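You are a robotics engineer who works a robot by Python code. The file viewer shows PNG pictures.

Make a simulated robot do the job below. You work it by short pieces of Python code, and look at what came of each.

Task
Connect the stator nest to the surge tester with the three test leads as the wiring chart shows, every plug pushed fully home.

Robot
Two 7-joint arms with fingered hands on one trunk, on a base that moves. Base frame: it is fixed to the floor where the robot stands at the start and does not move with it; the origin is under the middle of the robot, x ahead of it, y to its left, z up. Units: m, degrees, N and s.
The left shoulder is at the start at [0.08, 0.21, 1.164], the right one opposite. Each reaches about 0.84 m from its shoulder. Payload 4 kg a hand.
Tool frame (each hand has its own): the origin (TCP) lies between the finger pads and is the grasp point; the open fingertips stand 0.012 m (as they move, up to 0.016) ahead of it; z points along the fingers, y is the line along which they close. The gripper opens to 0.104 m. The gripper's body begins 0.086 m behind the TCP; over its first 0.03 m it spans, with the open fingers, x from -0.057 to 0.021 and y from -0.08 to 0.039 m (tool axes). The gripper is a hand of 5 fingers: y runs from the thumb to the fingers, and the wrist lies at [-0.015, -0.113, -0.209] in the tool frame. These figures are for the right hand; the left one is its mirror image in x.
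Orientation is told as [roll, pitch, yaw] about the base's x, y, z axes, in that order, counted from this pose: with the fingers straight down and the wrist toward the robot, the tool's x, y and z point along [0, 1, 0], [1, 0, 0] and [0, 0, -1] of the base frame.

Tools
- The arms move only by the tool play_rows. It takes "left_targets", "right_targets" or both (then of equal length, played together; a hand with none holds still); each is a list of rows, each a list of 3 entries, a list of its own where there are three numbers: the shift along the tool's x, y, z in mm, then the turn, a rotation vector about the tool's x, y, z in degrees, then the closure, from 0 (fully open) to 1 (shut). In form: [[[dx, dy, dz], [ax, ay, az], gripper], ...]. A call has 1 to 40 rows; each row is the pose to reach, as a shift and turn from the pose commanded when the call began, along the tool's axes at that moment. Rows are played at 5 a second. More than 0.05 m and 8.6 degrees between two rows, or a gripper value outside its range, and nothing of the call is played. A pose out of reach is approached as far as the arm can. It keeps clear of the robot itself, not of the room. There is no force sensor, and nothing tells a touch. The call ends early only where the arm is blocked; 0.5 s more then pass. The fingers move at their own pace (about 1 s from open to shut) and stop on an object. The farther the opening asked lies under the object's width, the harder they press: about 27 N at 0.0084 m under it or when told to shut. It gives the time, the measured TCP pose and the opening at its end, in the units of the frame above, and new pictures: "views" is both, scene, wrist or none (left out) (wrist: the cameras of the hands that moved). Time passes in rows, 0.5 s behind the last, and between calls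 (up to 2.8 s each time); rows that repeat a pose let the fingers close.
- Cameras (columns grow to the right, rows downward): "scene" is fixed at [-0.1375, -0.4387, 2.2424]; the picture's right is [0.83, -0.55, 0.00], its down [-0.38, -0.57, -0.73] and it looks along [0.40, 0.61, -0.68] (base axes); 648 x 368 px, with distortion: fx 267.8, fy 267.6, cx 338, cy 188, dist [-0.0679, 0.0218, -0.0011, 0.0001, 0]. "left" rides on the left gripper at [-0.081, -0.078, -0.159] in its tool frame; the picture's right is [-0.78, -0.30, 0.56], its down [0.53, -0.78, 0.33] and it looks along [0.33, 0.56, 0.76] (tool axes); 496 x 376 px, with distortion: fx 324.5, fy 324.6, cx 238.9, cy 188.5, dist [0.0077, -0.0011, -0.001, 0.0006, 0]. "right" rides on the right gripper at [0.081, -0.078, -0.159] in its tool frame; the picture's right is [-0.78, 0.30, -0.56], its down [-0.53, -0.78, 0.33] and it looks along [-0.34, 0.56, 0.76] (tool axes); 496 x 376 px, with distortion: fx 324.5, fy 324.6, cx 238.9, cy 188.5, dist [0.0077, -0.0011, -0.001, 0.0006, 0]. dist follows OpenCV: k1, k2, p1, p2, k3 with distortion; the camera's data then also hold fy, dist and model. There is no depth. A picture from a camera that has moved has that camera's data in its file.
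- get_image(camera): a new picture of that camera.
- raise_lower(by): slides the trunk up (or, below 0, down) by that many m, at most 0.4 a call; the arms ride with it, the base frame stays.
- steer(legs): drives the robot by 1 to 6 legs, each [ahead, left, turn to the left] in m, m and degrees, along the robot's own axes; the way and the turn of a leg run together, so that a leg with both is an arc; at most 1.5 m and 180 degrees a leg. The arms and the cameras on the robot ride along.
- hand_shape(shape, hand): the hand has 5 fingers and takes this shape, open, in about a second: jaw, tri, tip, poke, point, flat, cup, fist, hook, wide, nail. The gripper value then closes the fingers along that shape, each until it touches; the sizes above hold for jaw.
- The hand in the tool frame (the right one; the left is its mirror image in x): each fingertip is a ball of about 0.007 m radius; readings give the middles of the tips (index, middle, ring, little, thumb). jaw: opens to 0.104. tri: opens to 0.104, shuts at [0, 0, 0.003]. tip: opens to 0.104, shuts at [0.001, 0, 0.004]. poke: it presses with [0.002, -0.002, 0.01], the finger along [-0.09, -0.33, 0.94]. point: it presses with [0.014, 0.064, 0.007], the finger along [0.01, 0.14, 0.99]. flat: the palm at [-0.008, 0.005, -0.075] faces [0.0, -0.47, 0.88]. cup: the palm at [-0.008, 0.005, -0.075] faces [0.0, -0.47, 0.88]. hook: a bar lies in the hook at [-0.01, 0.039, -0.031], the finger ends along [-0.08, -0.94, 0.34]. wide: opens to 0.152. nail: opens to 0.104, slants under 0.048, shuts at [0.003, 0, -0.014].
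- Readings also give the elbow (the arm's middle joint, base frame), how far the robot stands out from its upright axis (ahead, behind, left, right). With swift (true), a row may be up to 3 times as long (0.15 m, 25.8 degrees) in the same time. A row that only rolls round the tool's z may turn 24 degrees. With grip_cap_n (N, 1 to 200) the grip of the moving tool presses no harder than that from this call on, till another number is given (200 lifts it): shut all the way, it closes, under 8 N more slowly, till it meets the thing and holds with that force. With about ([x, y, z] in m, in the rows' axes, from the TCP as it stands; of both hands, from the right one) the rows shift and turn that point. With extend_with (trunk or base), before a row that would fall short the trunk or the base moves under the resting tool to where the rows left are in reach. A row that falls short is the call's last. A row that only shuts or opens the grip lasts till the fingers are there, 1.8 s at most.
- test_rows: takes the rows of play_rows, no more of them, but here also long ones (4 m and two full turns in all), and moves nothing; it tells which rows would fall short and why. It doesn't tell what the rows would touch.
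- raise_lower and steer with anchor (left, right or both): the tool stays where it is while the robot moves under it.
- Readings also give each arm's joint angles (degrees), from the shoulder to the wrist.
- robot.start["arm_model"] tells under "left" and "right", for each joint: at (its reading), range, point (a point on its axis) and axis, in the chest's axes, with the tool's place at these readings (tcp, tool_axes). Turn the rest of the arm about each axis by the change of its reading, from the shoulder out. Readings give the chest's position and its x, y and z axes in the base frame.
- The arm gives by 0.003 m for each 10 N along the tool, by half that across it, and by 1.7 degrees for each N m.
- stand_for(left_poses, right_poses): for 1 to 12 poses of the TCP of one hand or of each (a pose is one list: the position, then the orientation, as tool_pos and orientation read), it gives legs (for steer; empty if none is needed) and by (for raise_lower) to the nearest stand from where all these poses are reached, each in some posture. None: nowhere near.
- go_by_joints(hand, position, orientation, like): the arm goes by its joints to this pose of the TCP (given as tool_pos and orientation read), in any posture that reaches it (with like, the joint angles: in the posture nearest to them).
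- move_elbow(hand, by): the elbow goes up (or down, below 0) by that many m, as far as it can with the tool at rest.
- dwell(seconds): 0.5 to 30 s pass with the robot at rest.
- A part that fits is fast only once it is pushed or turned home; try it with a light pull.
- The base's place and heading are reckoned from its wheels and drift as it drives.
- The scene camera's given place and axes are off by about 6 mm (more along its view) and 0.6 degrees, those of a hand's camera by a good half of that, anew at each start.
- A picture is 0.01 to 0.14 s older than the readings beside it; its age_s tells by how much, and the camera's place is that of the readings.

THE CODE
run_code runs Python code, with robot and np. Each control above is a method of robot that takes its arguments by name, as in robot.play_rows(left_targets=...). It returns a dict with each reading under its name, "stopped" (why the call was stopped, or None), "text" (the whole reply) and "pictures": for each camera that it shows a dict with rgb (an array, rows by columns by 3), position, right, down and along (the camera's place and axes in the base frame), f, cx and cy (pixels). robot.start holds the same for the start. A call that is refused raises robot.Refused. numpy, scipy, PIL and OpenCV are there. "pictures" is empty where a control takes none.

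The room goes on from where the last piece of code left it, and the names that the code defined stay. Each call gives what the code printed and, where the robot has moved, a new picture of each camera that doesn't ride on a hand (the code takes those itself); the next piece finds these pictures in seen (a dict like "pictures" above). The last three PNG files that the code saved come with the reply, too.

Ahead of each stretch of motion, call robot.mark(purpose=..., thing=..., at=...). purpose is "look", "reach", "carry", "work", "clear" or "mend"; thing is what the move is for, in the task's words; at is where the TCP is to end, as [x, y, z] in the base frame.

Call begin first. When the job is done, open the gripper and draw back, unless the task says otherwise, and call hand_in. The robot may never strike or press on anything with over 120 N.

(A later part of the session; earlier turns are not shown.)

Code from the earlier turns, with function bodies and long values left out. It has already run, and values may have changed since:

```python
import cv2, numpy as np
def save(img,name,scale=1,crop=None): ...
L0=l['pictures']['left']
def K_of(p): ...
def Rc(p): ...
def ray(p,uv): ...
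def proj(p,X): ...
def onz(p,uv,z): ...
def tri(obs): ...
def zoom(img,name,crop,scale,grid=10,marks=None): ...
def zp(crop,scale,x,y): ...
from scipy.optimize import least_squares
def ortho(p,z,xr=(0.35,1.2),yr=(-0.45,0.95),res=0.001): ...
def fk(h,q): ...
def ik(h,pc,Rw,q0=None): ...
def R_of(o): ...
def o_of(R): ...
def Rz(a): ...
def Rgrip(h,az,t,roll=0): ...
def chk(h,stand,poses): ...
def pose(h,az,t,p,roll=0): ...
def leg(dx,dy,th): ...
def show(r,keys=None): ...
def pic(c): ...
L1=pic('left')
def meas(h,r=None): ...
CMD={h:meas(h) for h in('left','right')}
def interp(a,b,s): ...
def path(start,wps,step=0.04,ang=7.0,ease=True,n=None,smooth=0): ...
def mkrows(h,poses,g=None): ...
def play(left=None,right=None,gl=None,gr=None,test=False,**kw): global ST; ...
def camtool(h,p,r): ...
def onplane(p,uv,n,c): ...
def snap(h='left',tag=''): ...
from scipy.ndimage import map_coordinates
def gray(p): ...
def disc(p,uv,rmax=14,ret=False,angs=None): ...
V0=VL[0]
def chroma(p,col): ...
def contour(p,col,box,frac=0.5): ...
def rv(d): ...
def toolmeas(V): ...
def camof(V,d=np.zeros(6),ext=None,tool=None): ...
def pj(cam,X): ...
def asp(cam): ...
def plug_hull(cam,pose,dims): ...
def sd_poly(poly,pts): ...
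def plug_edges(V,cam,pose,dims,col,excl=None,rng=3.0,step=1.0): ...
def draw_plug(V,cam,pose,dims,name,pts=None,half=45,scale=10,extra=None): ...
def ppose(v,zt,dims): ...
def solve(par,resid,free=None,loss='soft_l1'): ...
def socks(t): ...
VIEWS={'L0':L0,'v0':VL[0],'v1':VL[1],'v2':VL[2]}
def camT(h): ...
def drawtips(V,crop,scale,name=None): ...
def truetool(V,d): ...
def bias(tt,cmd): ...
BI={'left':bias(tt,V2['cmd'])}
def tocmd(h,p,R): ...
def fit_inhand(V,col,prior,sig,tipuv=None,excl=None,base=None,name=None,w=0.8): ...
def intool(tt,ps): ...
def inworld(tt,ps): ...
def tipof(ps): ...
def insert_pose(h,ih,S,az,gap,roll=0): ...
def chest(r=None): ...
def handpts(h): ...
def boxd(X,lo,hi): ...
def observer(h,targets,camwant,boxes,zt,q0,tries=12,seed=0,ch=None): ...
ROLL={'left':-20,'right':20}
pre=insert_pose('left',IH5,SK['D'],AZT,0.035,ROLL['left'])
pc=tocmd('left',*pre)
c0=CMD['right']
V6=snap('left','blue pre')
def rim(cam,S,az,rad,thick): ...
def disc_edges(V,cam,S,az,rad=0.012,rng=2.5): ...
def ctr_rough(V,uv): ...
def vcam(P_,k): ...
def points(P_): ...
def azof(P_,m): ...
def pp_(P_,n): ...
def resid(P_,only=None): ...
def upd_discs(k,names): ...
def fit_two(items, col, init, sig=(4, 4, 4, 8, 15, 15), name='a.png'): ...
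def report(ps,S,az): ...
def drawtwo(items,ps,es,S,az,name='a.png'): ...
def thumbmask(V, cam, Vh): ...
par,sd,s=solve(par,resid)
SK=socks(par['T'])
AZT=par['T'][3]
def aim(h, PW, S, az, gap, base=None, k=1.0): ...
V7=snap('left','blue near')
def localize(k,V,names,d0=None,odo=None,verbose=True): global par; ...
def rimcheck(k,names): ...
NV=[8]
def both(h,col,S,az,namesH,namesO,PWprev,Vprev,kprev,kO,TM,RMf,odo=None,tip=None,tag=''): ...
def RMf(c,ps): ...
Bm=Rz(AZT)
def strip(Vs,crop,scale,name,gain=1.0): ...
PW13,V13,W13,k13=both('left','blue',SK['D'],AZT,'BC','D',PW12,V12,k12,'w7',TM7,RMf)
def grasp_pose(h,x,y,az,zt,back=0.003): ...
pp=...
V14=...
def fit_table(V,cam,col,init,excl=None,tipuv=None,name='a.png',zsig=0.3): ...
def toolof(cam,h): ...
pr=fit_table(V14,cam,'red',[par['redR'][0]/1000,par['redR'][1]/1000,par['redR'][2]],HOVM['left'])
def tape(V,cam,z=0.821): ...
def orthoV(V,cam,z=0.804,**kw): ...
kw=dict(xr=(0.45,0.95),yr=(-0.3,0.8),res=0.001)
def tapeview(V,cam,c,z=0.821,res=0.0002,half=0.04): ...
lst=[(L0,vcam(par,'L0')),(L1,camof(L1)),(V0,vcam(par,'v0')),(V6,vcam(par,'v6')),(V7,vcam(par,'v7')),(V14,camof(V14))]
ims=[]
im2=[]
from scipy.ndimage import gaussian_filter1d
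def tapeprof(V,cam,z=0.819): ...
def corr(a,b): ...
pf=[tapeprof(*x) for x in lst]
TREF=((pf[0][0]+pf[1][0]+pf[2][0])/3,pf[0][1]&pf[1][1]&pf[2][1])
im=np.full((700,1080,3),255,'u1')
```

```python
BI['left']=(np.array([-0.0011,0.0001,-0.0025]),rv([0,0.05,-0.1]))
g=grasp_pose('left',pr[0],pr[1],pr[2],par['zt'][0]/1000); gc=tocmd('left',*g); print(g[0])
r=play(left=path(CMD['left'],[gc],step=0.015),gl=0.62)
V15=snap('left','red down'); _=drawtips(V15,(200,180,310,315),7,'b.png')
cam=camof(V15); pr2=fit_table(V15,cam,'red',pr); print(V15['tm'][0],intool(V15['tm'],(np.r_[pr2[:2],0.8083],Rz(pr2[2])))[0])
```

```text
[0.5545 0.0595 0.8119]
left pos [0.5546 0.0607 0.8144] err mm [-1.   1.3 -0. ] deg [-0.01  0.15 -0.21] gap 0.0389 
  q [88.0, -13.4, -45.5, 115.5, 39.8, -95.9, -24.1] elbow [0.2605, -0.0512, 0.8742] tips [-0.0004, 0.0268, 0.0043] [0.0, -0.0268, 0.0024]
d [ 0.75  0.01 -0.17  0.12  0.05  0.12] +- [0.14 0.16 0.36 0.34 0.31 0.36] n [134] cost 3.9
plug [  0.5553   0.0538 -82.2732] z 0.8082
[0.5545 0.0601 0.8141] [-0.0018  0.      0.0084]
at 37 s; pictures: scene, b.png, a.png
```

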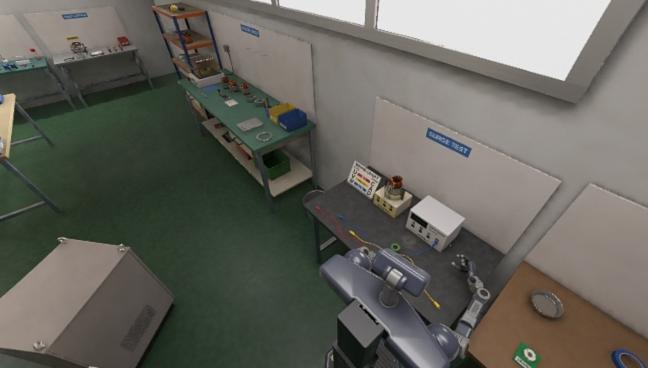

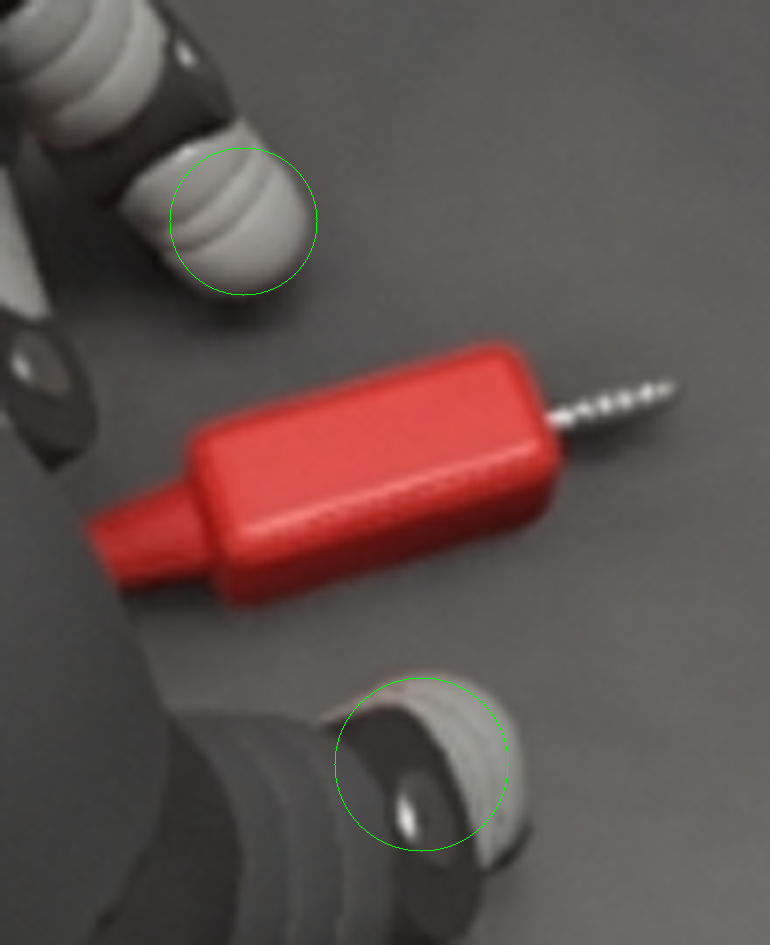

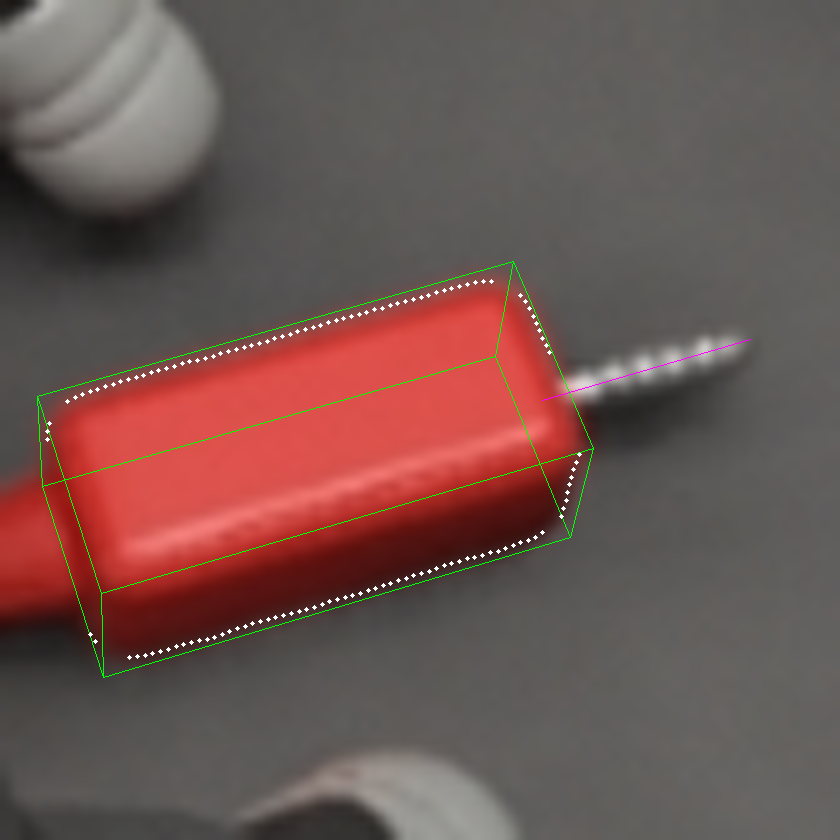

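```python
c=(CMD['left'][0]+[0,0,-0.0025],CMD['left'][1])
r=play(left=[c,c,c],gl=[0.66,0.75,1.0])
V16=snap('left','red grip'); _=drawtips(V16,(200,190,310,295),8,'a.png'); print(V16['tm'][0])
IHn=intool(V16['tm'],(np.r_[pr2[:2],0.8083],Rz(pr2[2])))
IHn=(IHn[0],IHn[1]@Rz(-3)); print(IHn[0])
BI['left']=(np.array([-0.0014,0.0012,-0.0005]),rv([-0.1,0.14,-0.15]))
pre=insert_pose('left',IHn,SK['C'],AZT,0.022,ROLL['left']); pc=tocmd('left',*pre); c0=CMD['left']
pp=path(c0,[(c0[0]+[0.01,0.01,0.10],interp(c0,pc,0.12)[1]),(np.array([0.63,0.075,0.99]),interp(c0,pc,0.35)[1]),(np.array([0.80,0.09,1.0]),interp(c0,pc,0.8)[1]),(pc[0]+[-0.012,0,0.06],pc[1]),pc],step=0.03,ang=6.5,smooth=10)
print(len(pp),np.round([p[0] for p in pp],3)); _=play(left=pp,test=True)
```

```text
left pos [0.5535 0.0618 0.8115] err mm [-2.1  2.4 -0.4] deg [-0.01  0.15 -0.11] gap 0.0161 
  q [88.0, -13.7, -45.1, 115.3, 39.7, -95.8, -24.7] elbow [0.257, -0.0508, 0.8754] tips [-0.0004, 0.0112, 0.0018] [-0.0002, -0.0114, 0.001]
Traceback (most recent call last):
  File "code47", line 4, in <module>
    V16=snap('left','red grip'); _=drawtips(V16,(200,190,310,295),8,'a.png'); print(V16['tm'][0])
                                                                                    ~~~^^^^^^
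KeyError: 'tm'
at 39 s; pictures: scene, a.png
```

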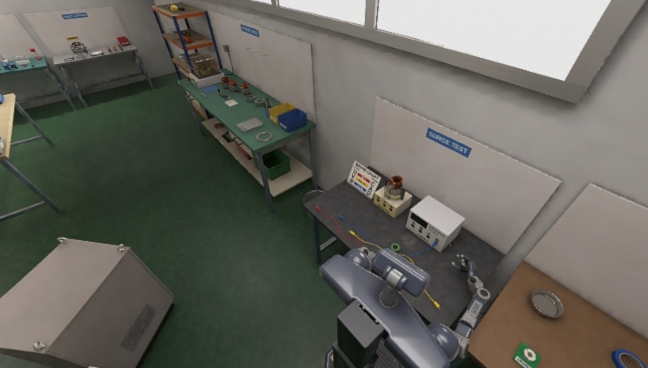

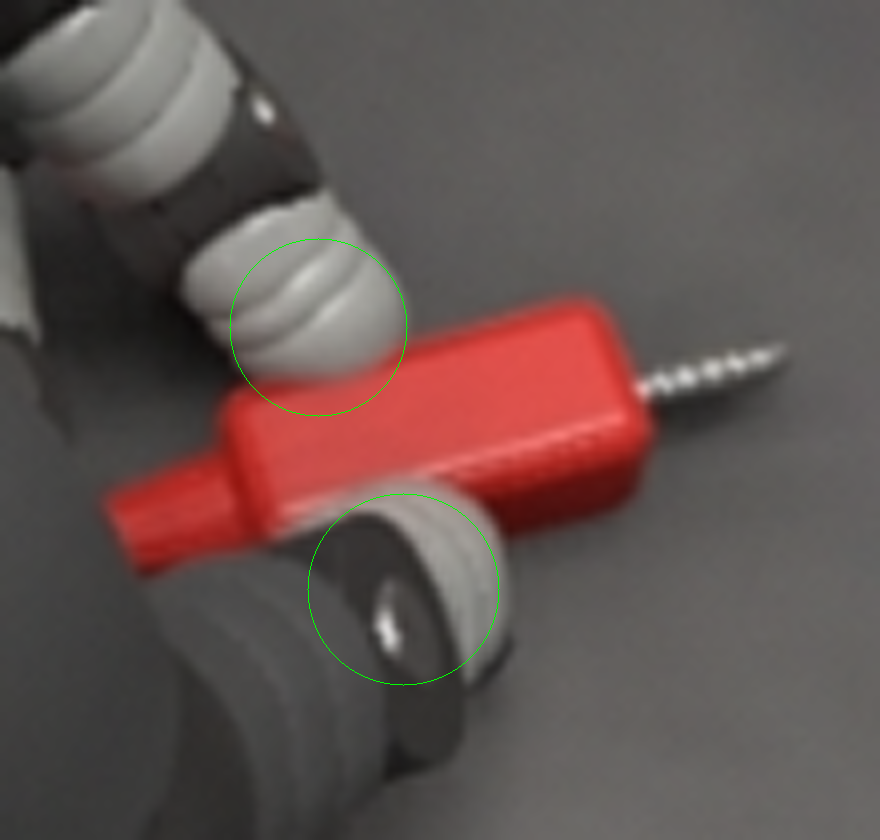

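```python
_snap=snap
def snap(h='left',tag=''):
    p=_snap(h,tag); p['tm']=toolmeas(p); return p
V16=snap('left','red grip'); _=drawtips(V16,(200,190,310,295),8,'a.png'); print(V16['tm'][0])
IHn=intool(V16['tm'],(np.r_[pr2[:2],0.8083],Rz(pr2[2])))
IHn=(IHn[0],IHn[1]@Rz(-2)); print(IHn[0])
BI['left']=(np.array([-0.0014,0.0012,-0.0005]),rv([-0.1,0.14,-0.15]))
pre=insert_pose('left',IHn,SK['C'],AZT,0.022,ROLL['left']); pc=tocmd('left',*pre); c0=CMD['left']
pp=path(c0,[(c0[0]+[0.01,0.01,0.10],interp(c0,pc,0.12)[1]),(np.array([0.63,0.075,0.99]),interp(c0,pc,0.35)[1]),(np.array([0.80,0.09,1.0]),interp(c0,pc,0.8)[1]),(pc[0]+[-0.012,0,0.06],pc[1]),pc],step=0.03,ang=6.5,smooth=10)
print(len(pp),np.round([p[0] for p in pp],3)); _=play(left=pp,test=True)
```

```text
[0.5535 0.0618 0.8118]
[-0.0046  0.0008  0.0077]
20 [[0.557 0.061 0.826]
 [0.56  0.064 0.854]
 [0.563 0.066 0.882]
 [0.57  0.069 0.91 ]
 [0.584 0.071 0.934]
 [0.602 0.073 0.956]
 [0.621 0.074 0.977]
 [0.642 0.076 0.989]
 [0.667 0.078 0.992]
 [0.692 0.08  0.994]
 [0.717 0.083 0.995]
 [0.742 0.085 0.997]
 [0.767 0.087 0.998]
 [0.79  0.089 0.996]
 [0.806 0.09  0.982]
 [0.816 0.089 0.958]
 [0.825 0.089 0.932]
 [0.832 0.089 0.905]
 [0.838 0.089 0.878]
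 [0.841 0.089 0.864]]
every row is in reach
left fingertips at the last pose, as now bent (base frame): [[0.84, 0.099, 0.858], [0.8, 0.092, 0.901], [0.783, 0.086, 0.899], [0.771, 0.083, 0.897], [0.843, 0.079, 0.866]]
at 39 s; pictures: scene, a.png
```

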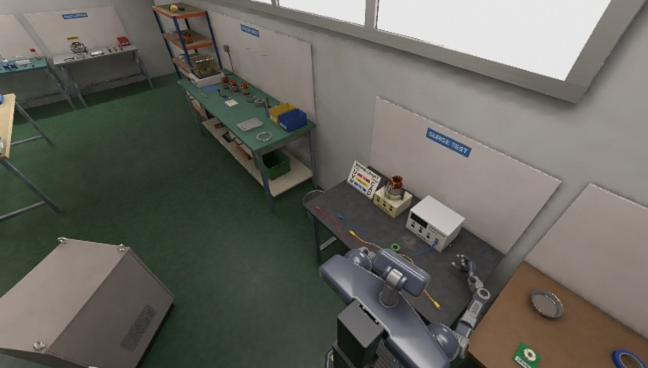

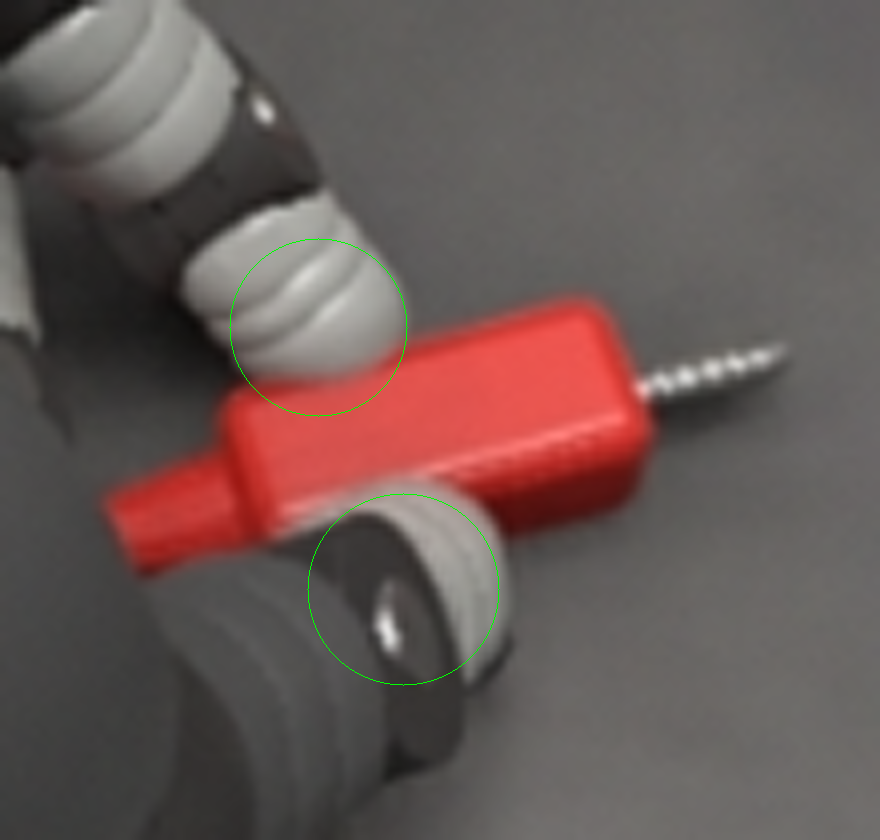

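```python
robot.mark(purpose='carry',thing='red test lead plug to tester socket C',at=[float(x) for x in pre[0]])
r=play(left=pp[:15],gl=1.0)
V17=snap('left','red high'); W17=snap('right','red high'); save(V17['rgb'],'l.png',2); save(W17['rgb'],'r.png',2)
zoom(pic('scene')['rgb'],'c.png',(300,180,450,290),7)
```

```text
left pos [0.8054 0.0911 0.9807] err mm [-0.3  1.5 -1.4] deg [-0.04  0.23 -0.04] gap 0.016 
  q [24.2, 54.9, -46.0, 90.9, 11.6, -102.6, 117.8] elbow [0.4578, 0.1675, 0.9822] tips [-0.0004, 0.0112, 0.0018] [0.0006, -0.011, 0.0009]
at 43 s; pictures: scene, l.png, r.png, c.png
```

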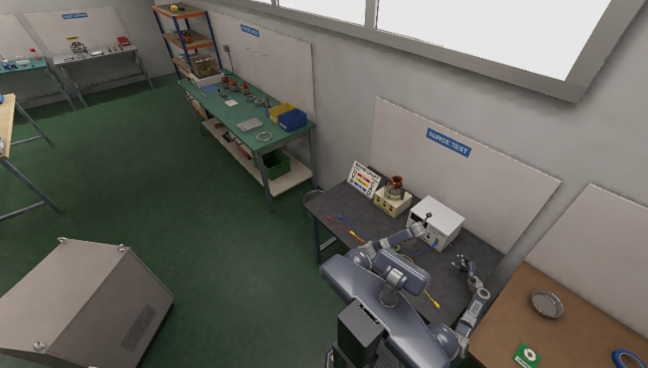

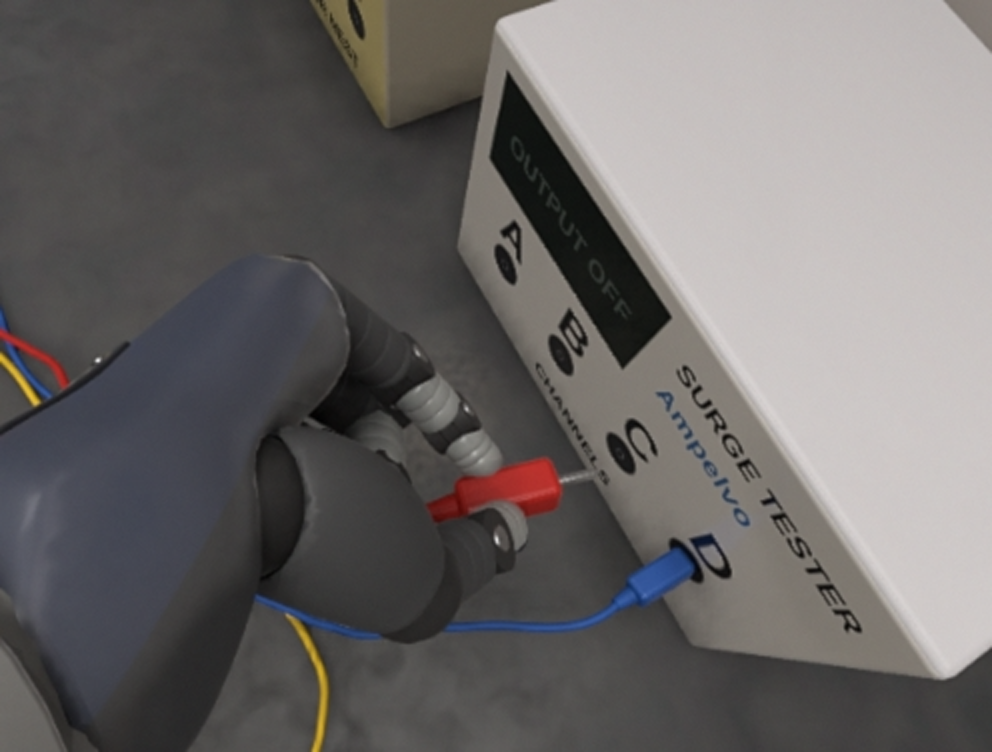

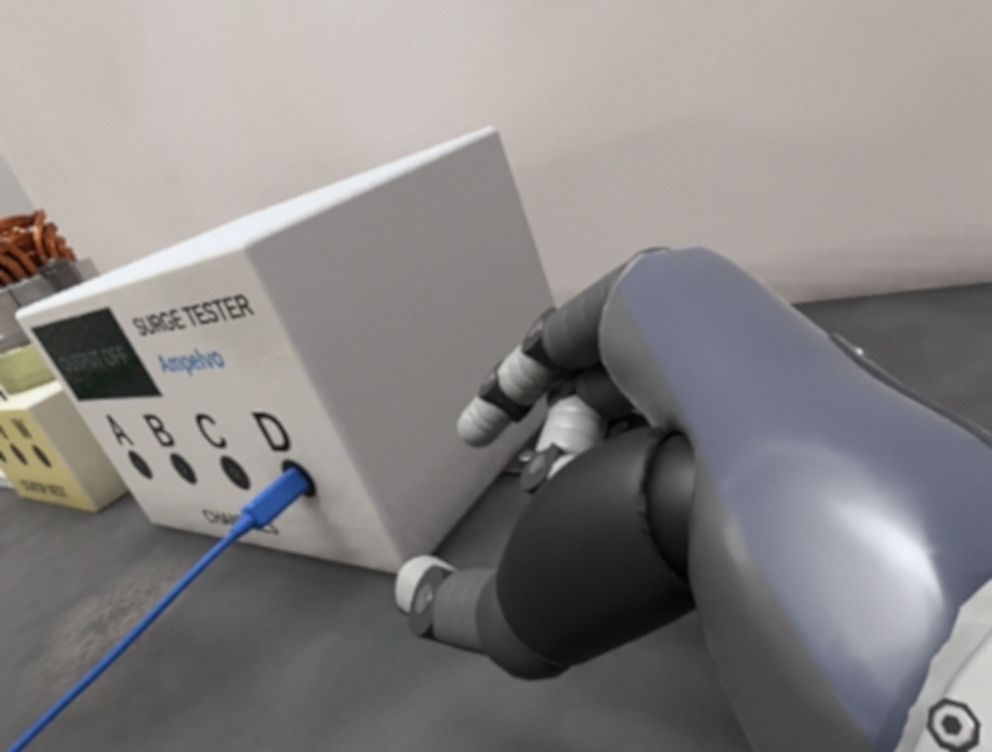

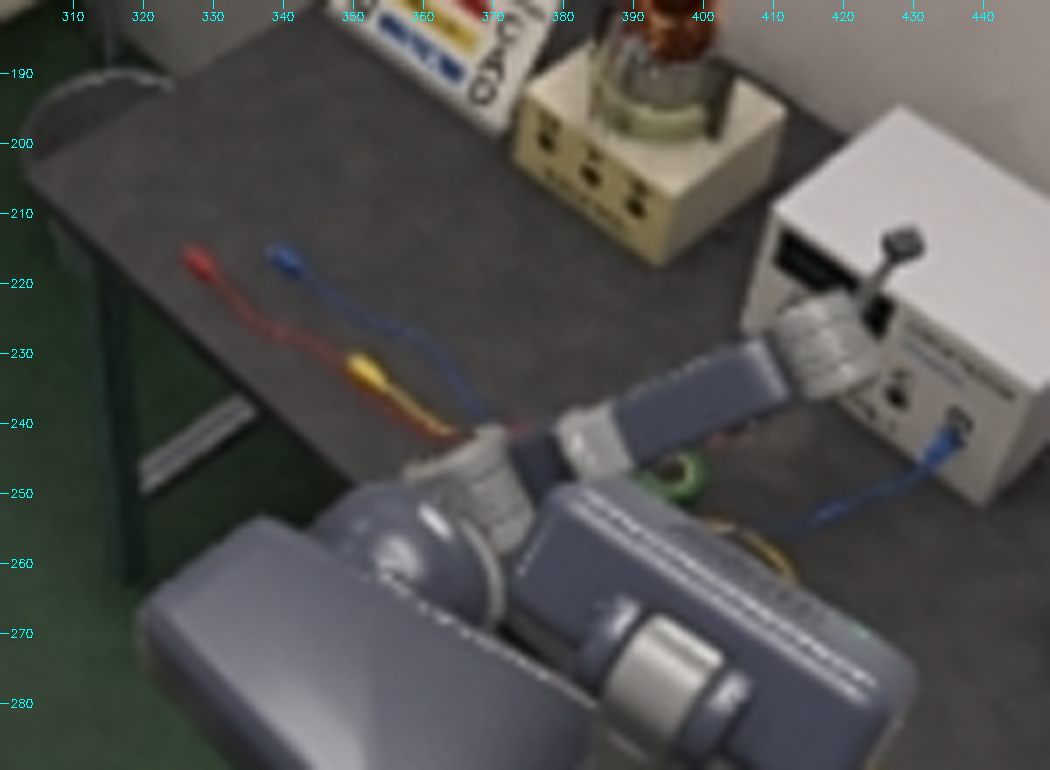

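```python
r=play(left=path(CMD['left'],[(pc[0]+[-0.008,0,0.06],pc[1]),pc],step=0.025,ang=6,smooth=10),gl=1.0)
V18=snap('left','red pre'); W18=snap('right','red pre')
cL=localize('v18',V18,'ABC'); cR=localize('w18',W18,'AB',par['dw7'])
zoom(V18['rgb'],'a.png',(205,190,350,290),8); zoom(W18['rgb'],'b.png',(40,205,165,305),10); save(V18['rgb'],'l.png',2)
```

```text
left pos [0.8403 0.0887 0.8611] err mm [-0.7  0.1 -2.5] deg [ 0.    0.07 -0.12] gap 0.0156 
  q [16.2, 48.7, -47.3, 71.5, 2.5, -90.9, 134.4] elbow [0.4574, 0.1337, 0.9562] tips [-0.0004, 0.0112, 0.0018] [0.0006, -0.011, 0.0009]
v18 [ 0.3  -0.35  0.02  0.01 -0.   -0.05] {'A': 42, 'B': 42, 'C': 42}
w18 [-0.06 -0.15  0.11  0.02 -0.    0.02] {'A': 42, 'B': 42}
at 44 s; pictures: scene, a.png, b.png, l.png
```

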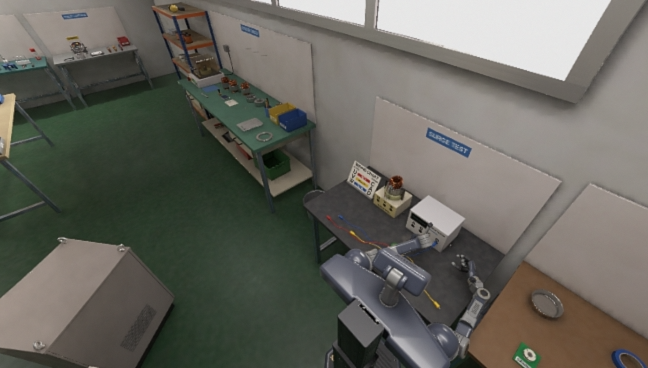

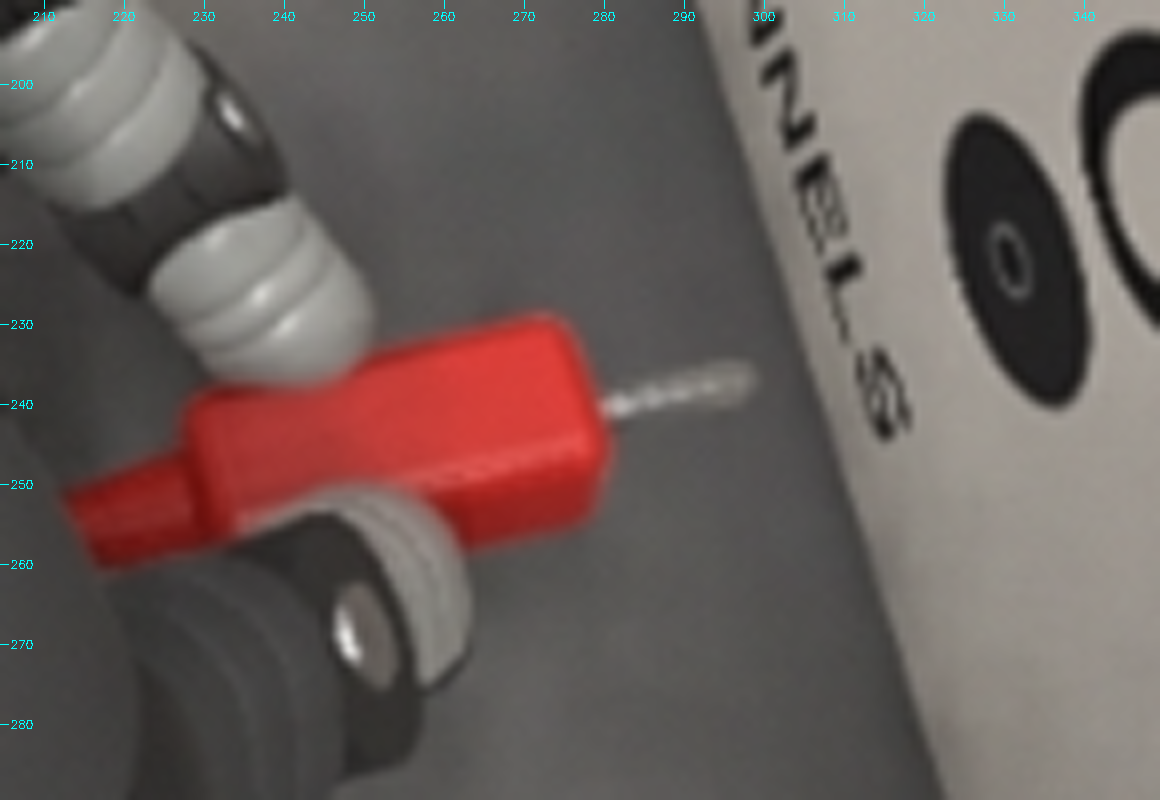

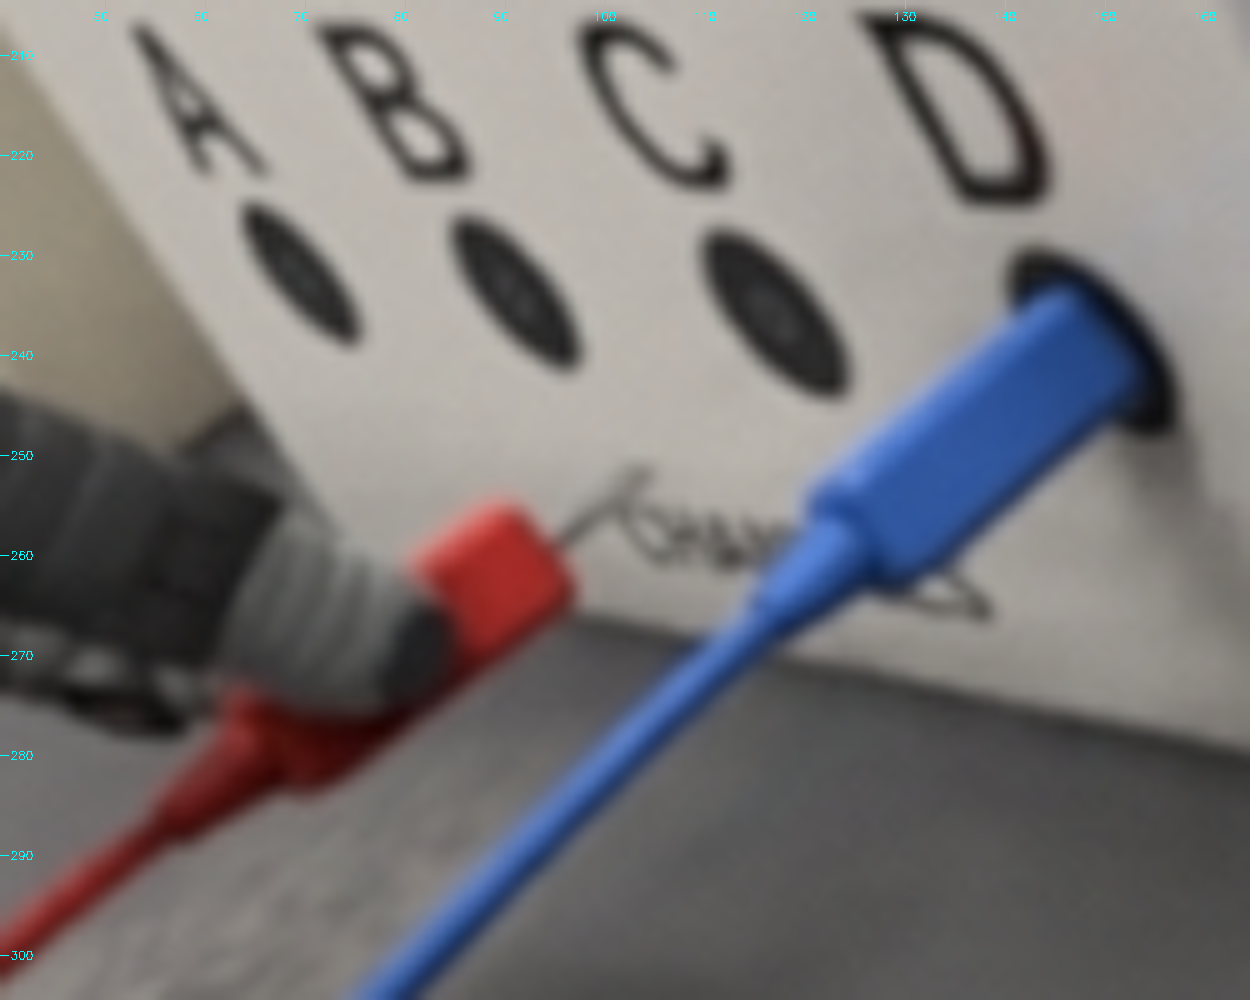

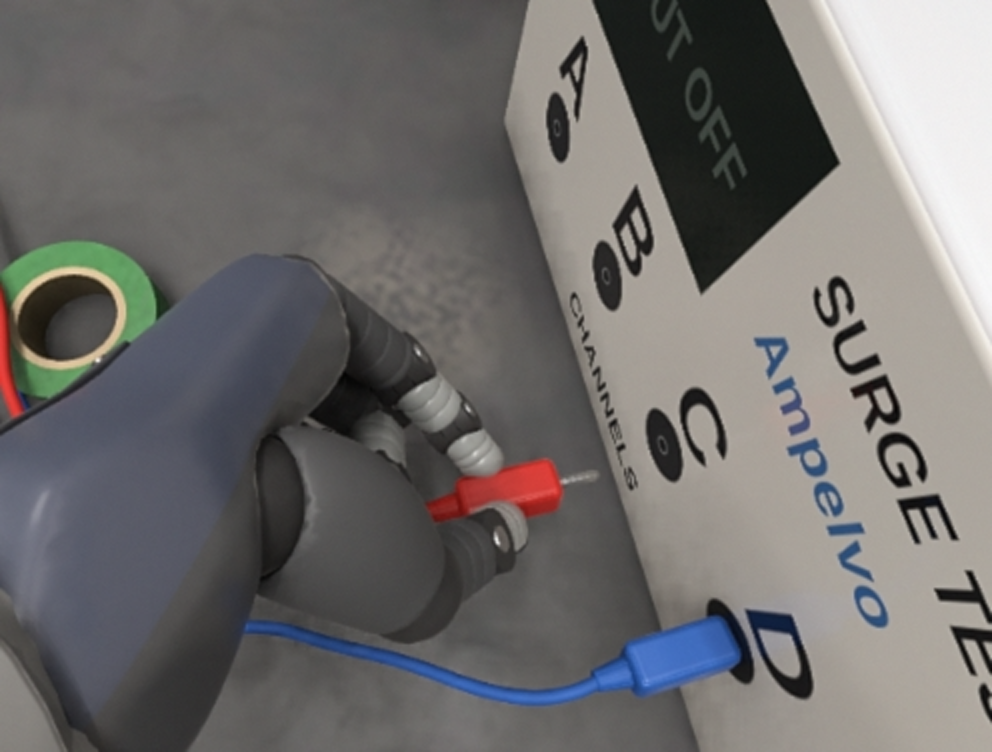

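```python
cR=localize('w18',W18,'ABC',par['dw7'])
TM18=[[(200,235),(222,259),(231,254),(240,250),(248,248),(257,250.5),(263,256),(266,263),(268,300),(200,300)],[(226,225),(252,225),(252,237),(240,241),(229,240)]]
RM18=[[(50,240),(78,257),(82,261.5),(86.5,266),(86,272),(78,277.5),(68,276.5),(62,273),(50,272)]]
tt=toolof(cL,'left'); items=[(V18,cL,TM18,np.array(zp((205,190),8,760,378))),(W18,cR,RM18,np.r_[zp((40,205),10,650,468),0.7])]
PW18,es=fit_two(items,'red',inworld(tt,IHn)); report(PW18,SK['C'],AZT); drawtwo(items,PW18,es,SK['C'],AZT)
itb=[(V18,cL,None,None),(W18,cR,None,None)]
PB,esb=fit_two(itb,'blue',PW13); report(PB,SK['D'],AZT); drawtwo(itb,PB,esb,SK['D'],AZT,'b.png')
p=tapeprof(V18,cL); print('tape',p[2],corr(TREF,p))
```

```text
w18 [-0.15 -0.28 -0.07  0.05  0.01  0.01] {'A': 42, 'B': 42, 'C': 42}
d [-0.98 -0.64 -2.35  1.61 -0.49 -2.48] +- [0.11 0.14 0.14 1.14 0.68 0.74] n [65, 47] cost 4.8
tip rel. hole (ahead,left,up) mm [-22.23  -3.85  -2.67] body gap 36.38 yaw -2.2 pitch up 1.4
d [-0.15  0.2  -0.2  -4.86  1.2   0.97] +- [0.11 0.04 0.09 0.45 0.54 0.25] n [144, 85] cost 7.0
tip rel. hole (ahead,left,up) mm [13.44  0.16  1.01] body gap 0.72 yaw 0.2 pitch up 1.0
tape [0.6995 0.1738] (-41, 0.53)
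at 44 s; pictures: a.png, b.png
```

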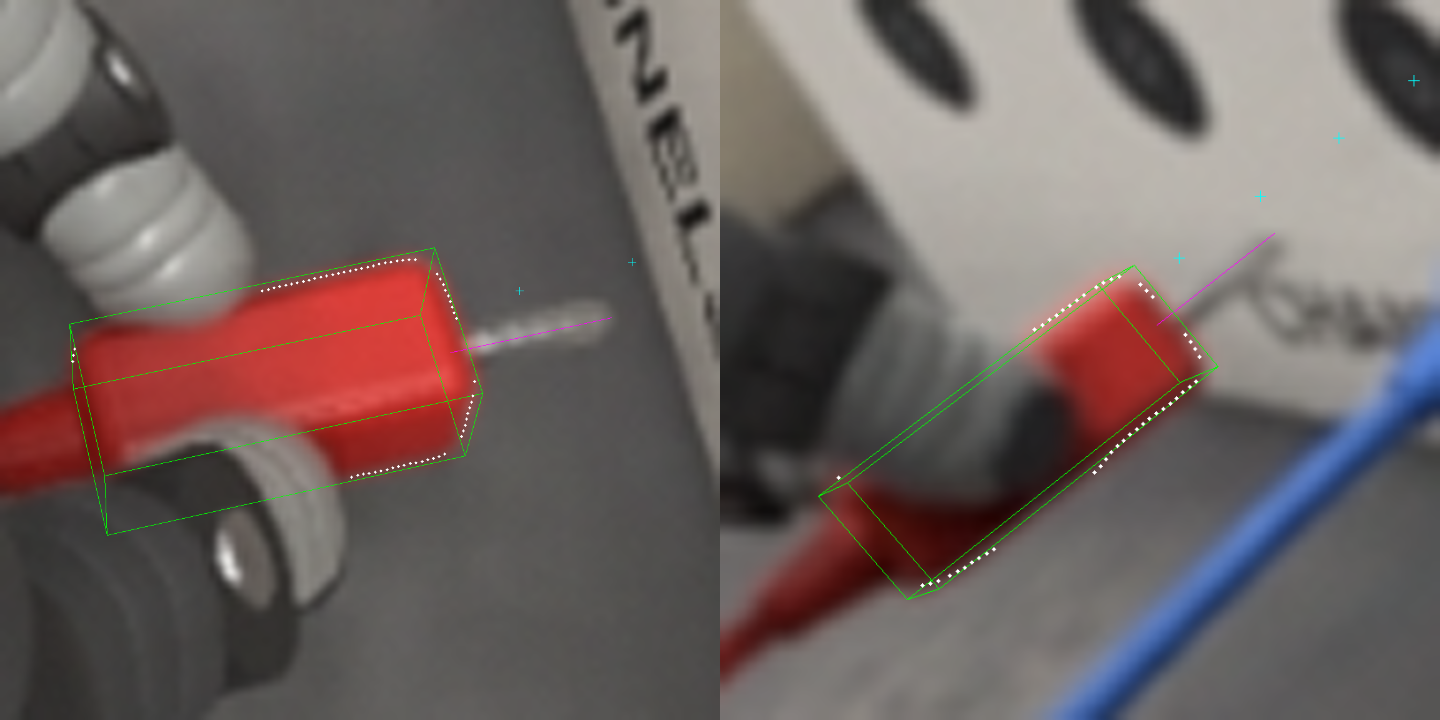

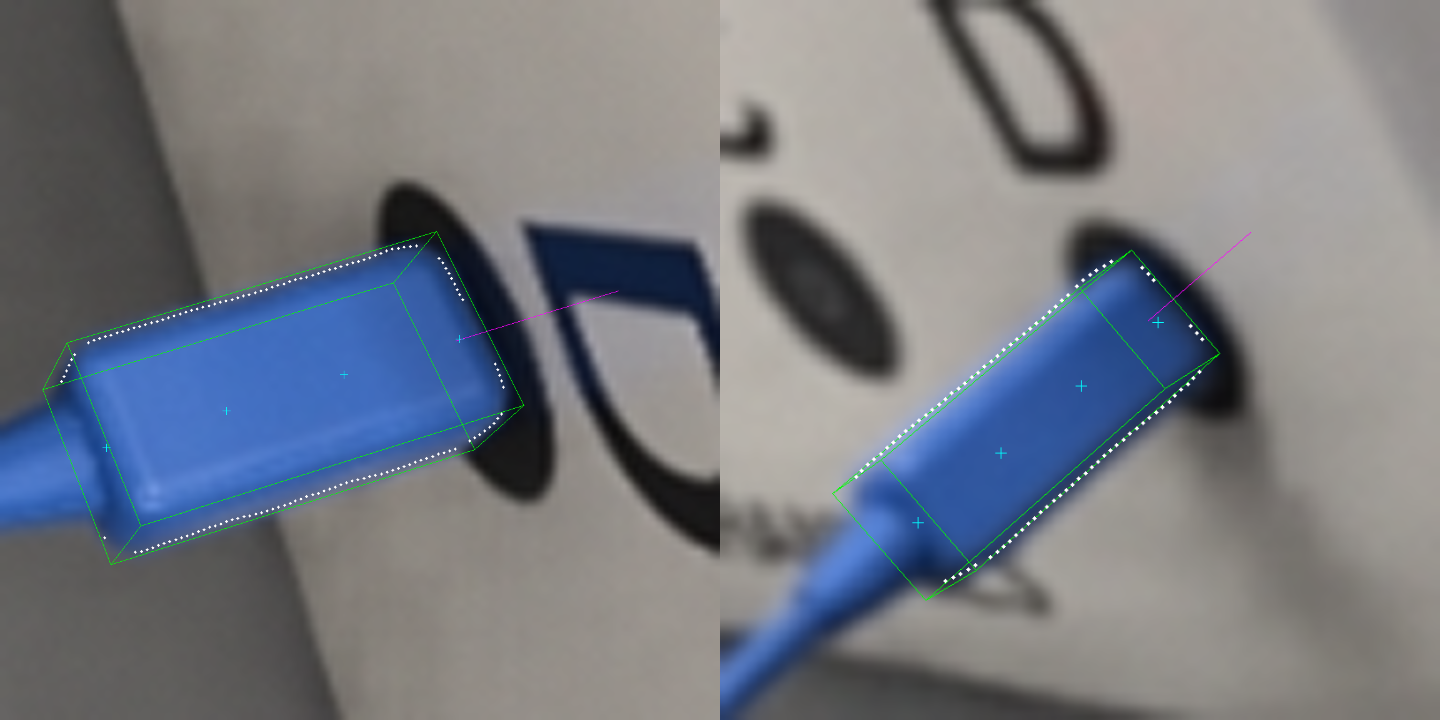

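```python
robot.mark(purpose='work',thing='push red plug into tester socket C',at=[0.876,0.096,0.865])
UP=np.array([0,0,0.0005])
tgt=aim('left',PW18,SK['C']+UP,AZT,0.002,k=0.8)
r=play(left=path(CMD['left'],[tgt],step=0.008,ang=2),gl=1.0)
ref18=pj(cR,PW18[0])[0]
def RMf(c,ps): return [(np.array(RM18[0])+pj(c,ps[0])[0]-ref18).tolist()]
NV[0]=19
PW19,V19,W19,k19=both('left','red',SK['C'],AZT,'ABC','C',PW18,V18,'v18','w18',TM18,RMf)
```

```text
left pos [0.8603 0.0945 0.8652] err mm [-0.5  0.6 -2.2] deg [-0.05  0.01  0.16] gap 0.0156 
  q [12.9, 53.0, -45.2, 64.0, 3.8, -90.2, 135.1] elbow [0.4781, 0.1267, 0.9726] tips [-0.0004, 0.0112, 0.0018] [0.0006, -0.011, 0.0009]
v19 [-0.1  -0.97  0.57  0.01 -0.02  0.03] {'A': 42, 'B': 42, 'C': 41}
w19 [-0.08  0.04 -0.02 -0.   -0.   -0.  ] {'C': 42}
d [-0.11 -0.07  0.17 -0.32 -0.33 -0.52] +- [0.12 0.17 0.16 1.23 0.75 1.08] n [64, 40] cost 3.0
tip rel. hole (ahead,left,up) mm [-1.72 -0.38  1.68] body gap 15.88 yaw -0.5 pitch up 0.8
in hand [-2.4216  0.0935  8.7601] tip [-26.4936  -2.3902  25.7397]
at 46 s; pictures: scene, a.png
```

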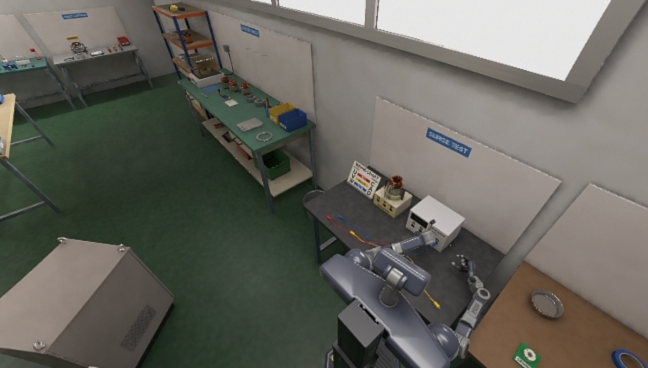

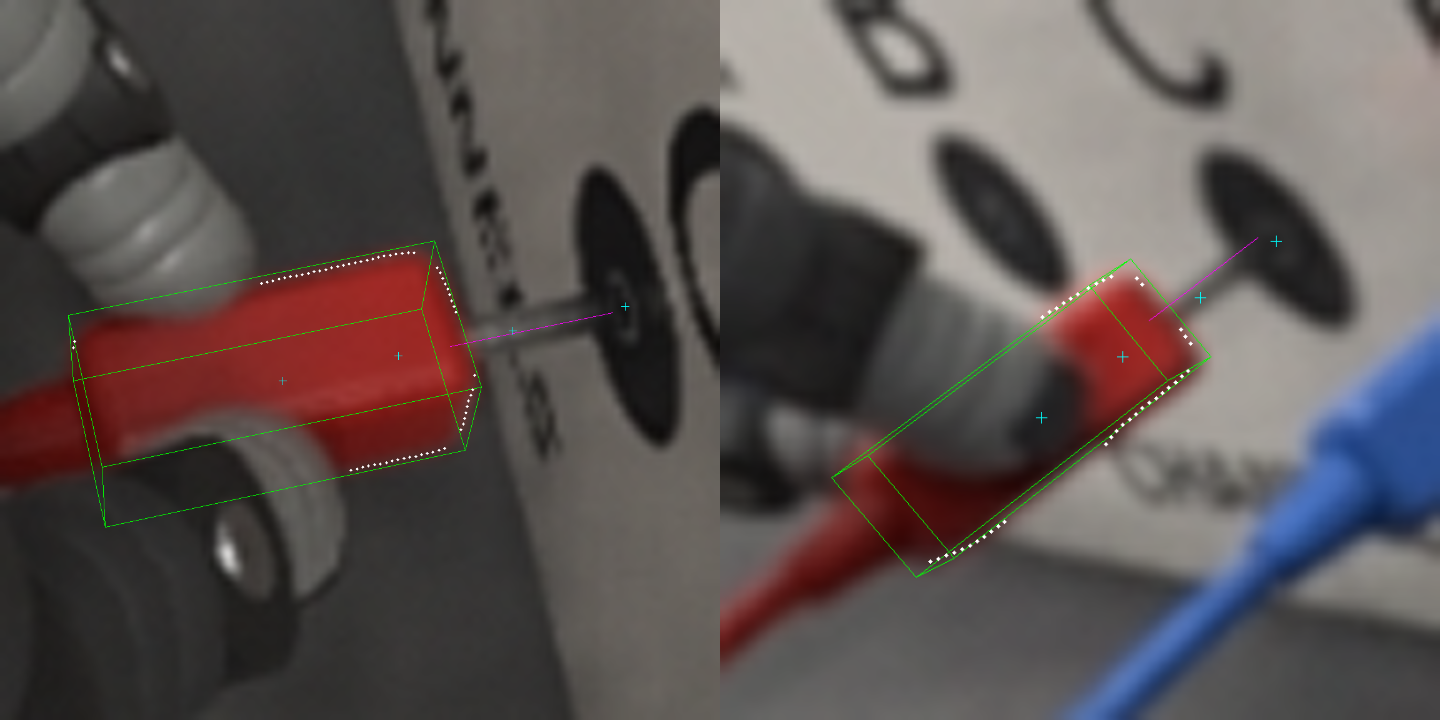

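```python
def push(h,ds,B=None):
    B=Bm if B is None else B; c=CMD[h]; rows=[(c[0]+B@np.array(d)/1000,c[1]) for d in ds]
    return play(**{h:rows,'g'+h[0]:1.0})
r=push('left',[(0.7,0.3,-1.1),(3,0.3,-1.1),(5.5,0.3,-1.1),(8,0.3,-1.1)])
PW20,V20,W20,k20=both('left','red',SK['C'],AZT,'ABC','C',PW19,V19,k19,'w18',TM18,RMf)
```

```text
left pos [0.8675 0.095  0.8652] err mm [-1.2 -0.3 -1.1] deg [0.05 0.03 0.16] gap 0.0152 
  q [12.1, 53.8, -44.8, 61.7, 4.0, -89.0, 135.0] elbow [0.4783, 0.125, 0.9741] tips [-0.0004, 0.0112, 0.0018] [0.0006, -0.011, 0.0009]
v20 [-0.43 -0.35  0.6   0.01 -0.03  0.01] {'A': 42, 'B': 42, 'C': 40}
w20 [-0.1   0.06 -0.08 -0.   -0.    0.  ] {'C': 40}
d [-0.38  0.05  0.14  0.36 -0.78 -0.89] +- [0.12 0.18 0.16 1.26 0.75 1.12] n [62, 37] cost 2.2
tip rel. hole (ahead,left,up) mm [ 4.12 -0.44  1.25] body gap 10.03 yaw -1.2 pitch up 1.9
in hand [-2.1982  0.1716  8.4287] tip [-26.4587  -2.7772  25.0621]
at 47 s; pictures: scene, a.png
```

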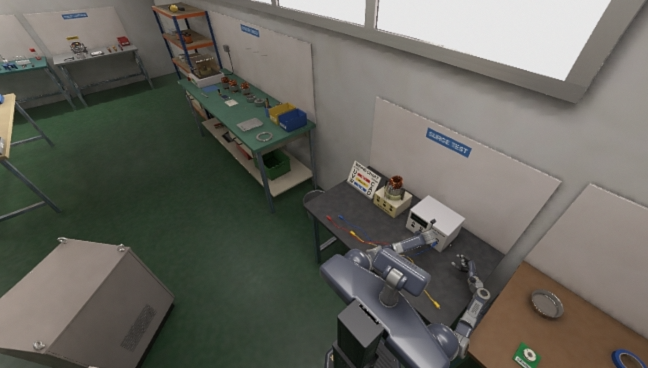

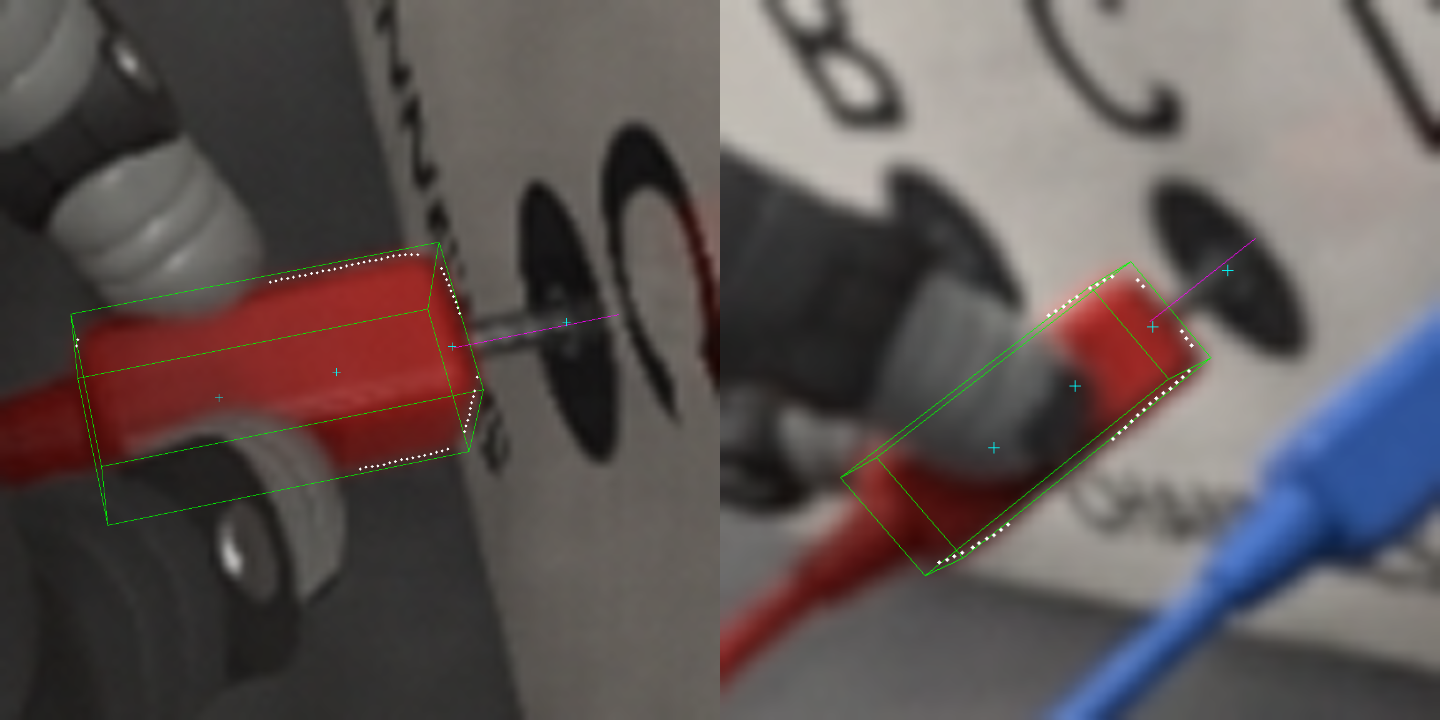

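```python
r=push('left',[(2.5,-0.3,0.2),(5,-0.4,0.3),(7.5,-0.4,0.3),(10,-0.4,0.3),(12.5,-0.4,0.3),(14.7,-0.4,0.3),(16.5,-0.4,0.3)])
PW21,V21,W21,k21=both('left','red',SK['C'],AZT,'ABC','C',PW20,V20,k20,'w18',TM18,RMf)
strip([V21],(205,200,315,280),10,'b.png',1.6)
```

```text
left pos [0.8781 0.0957 0.8659] err mm [-7.  -1.3 -0.7] deg [-0.03  0.4   0.12] gap 0.0152 
  q [10.4, 56.1, -43.9, 56.9, 4.7, -87.3, 134.5] elbow [0.4877, 0.1212, 0.9856] tips [-0.0004, 0.0112, 0.0018] [0.001, -0.0112, 0.0007]
v21 [-0.12  0.15  0.07 -0.02 -0.01  0.09] {'A': 42, 'B': 42, 'C': 24}
w21 [-0.1   0.3   0.24  0.02 -0.01 -0.  ] {'C': 19}
d [-1.59 -0.22 -0.    1.95  0.28  0.56] +- [0.12 0.14 0.19 1.35 0.86 0.76] n [59, 35] cost 4.8
tip rel. hole (ahead,left,up) mm [13.36 -0.16  1.54] body gap 0.79 yaw -0.6 pitch up 1.0
in hand [-0.8683  0.1142  7.5296] tip [-25.0768  -2.5407  24.2878]
at 49 s; pictures: scene, a.png, b.png
```

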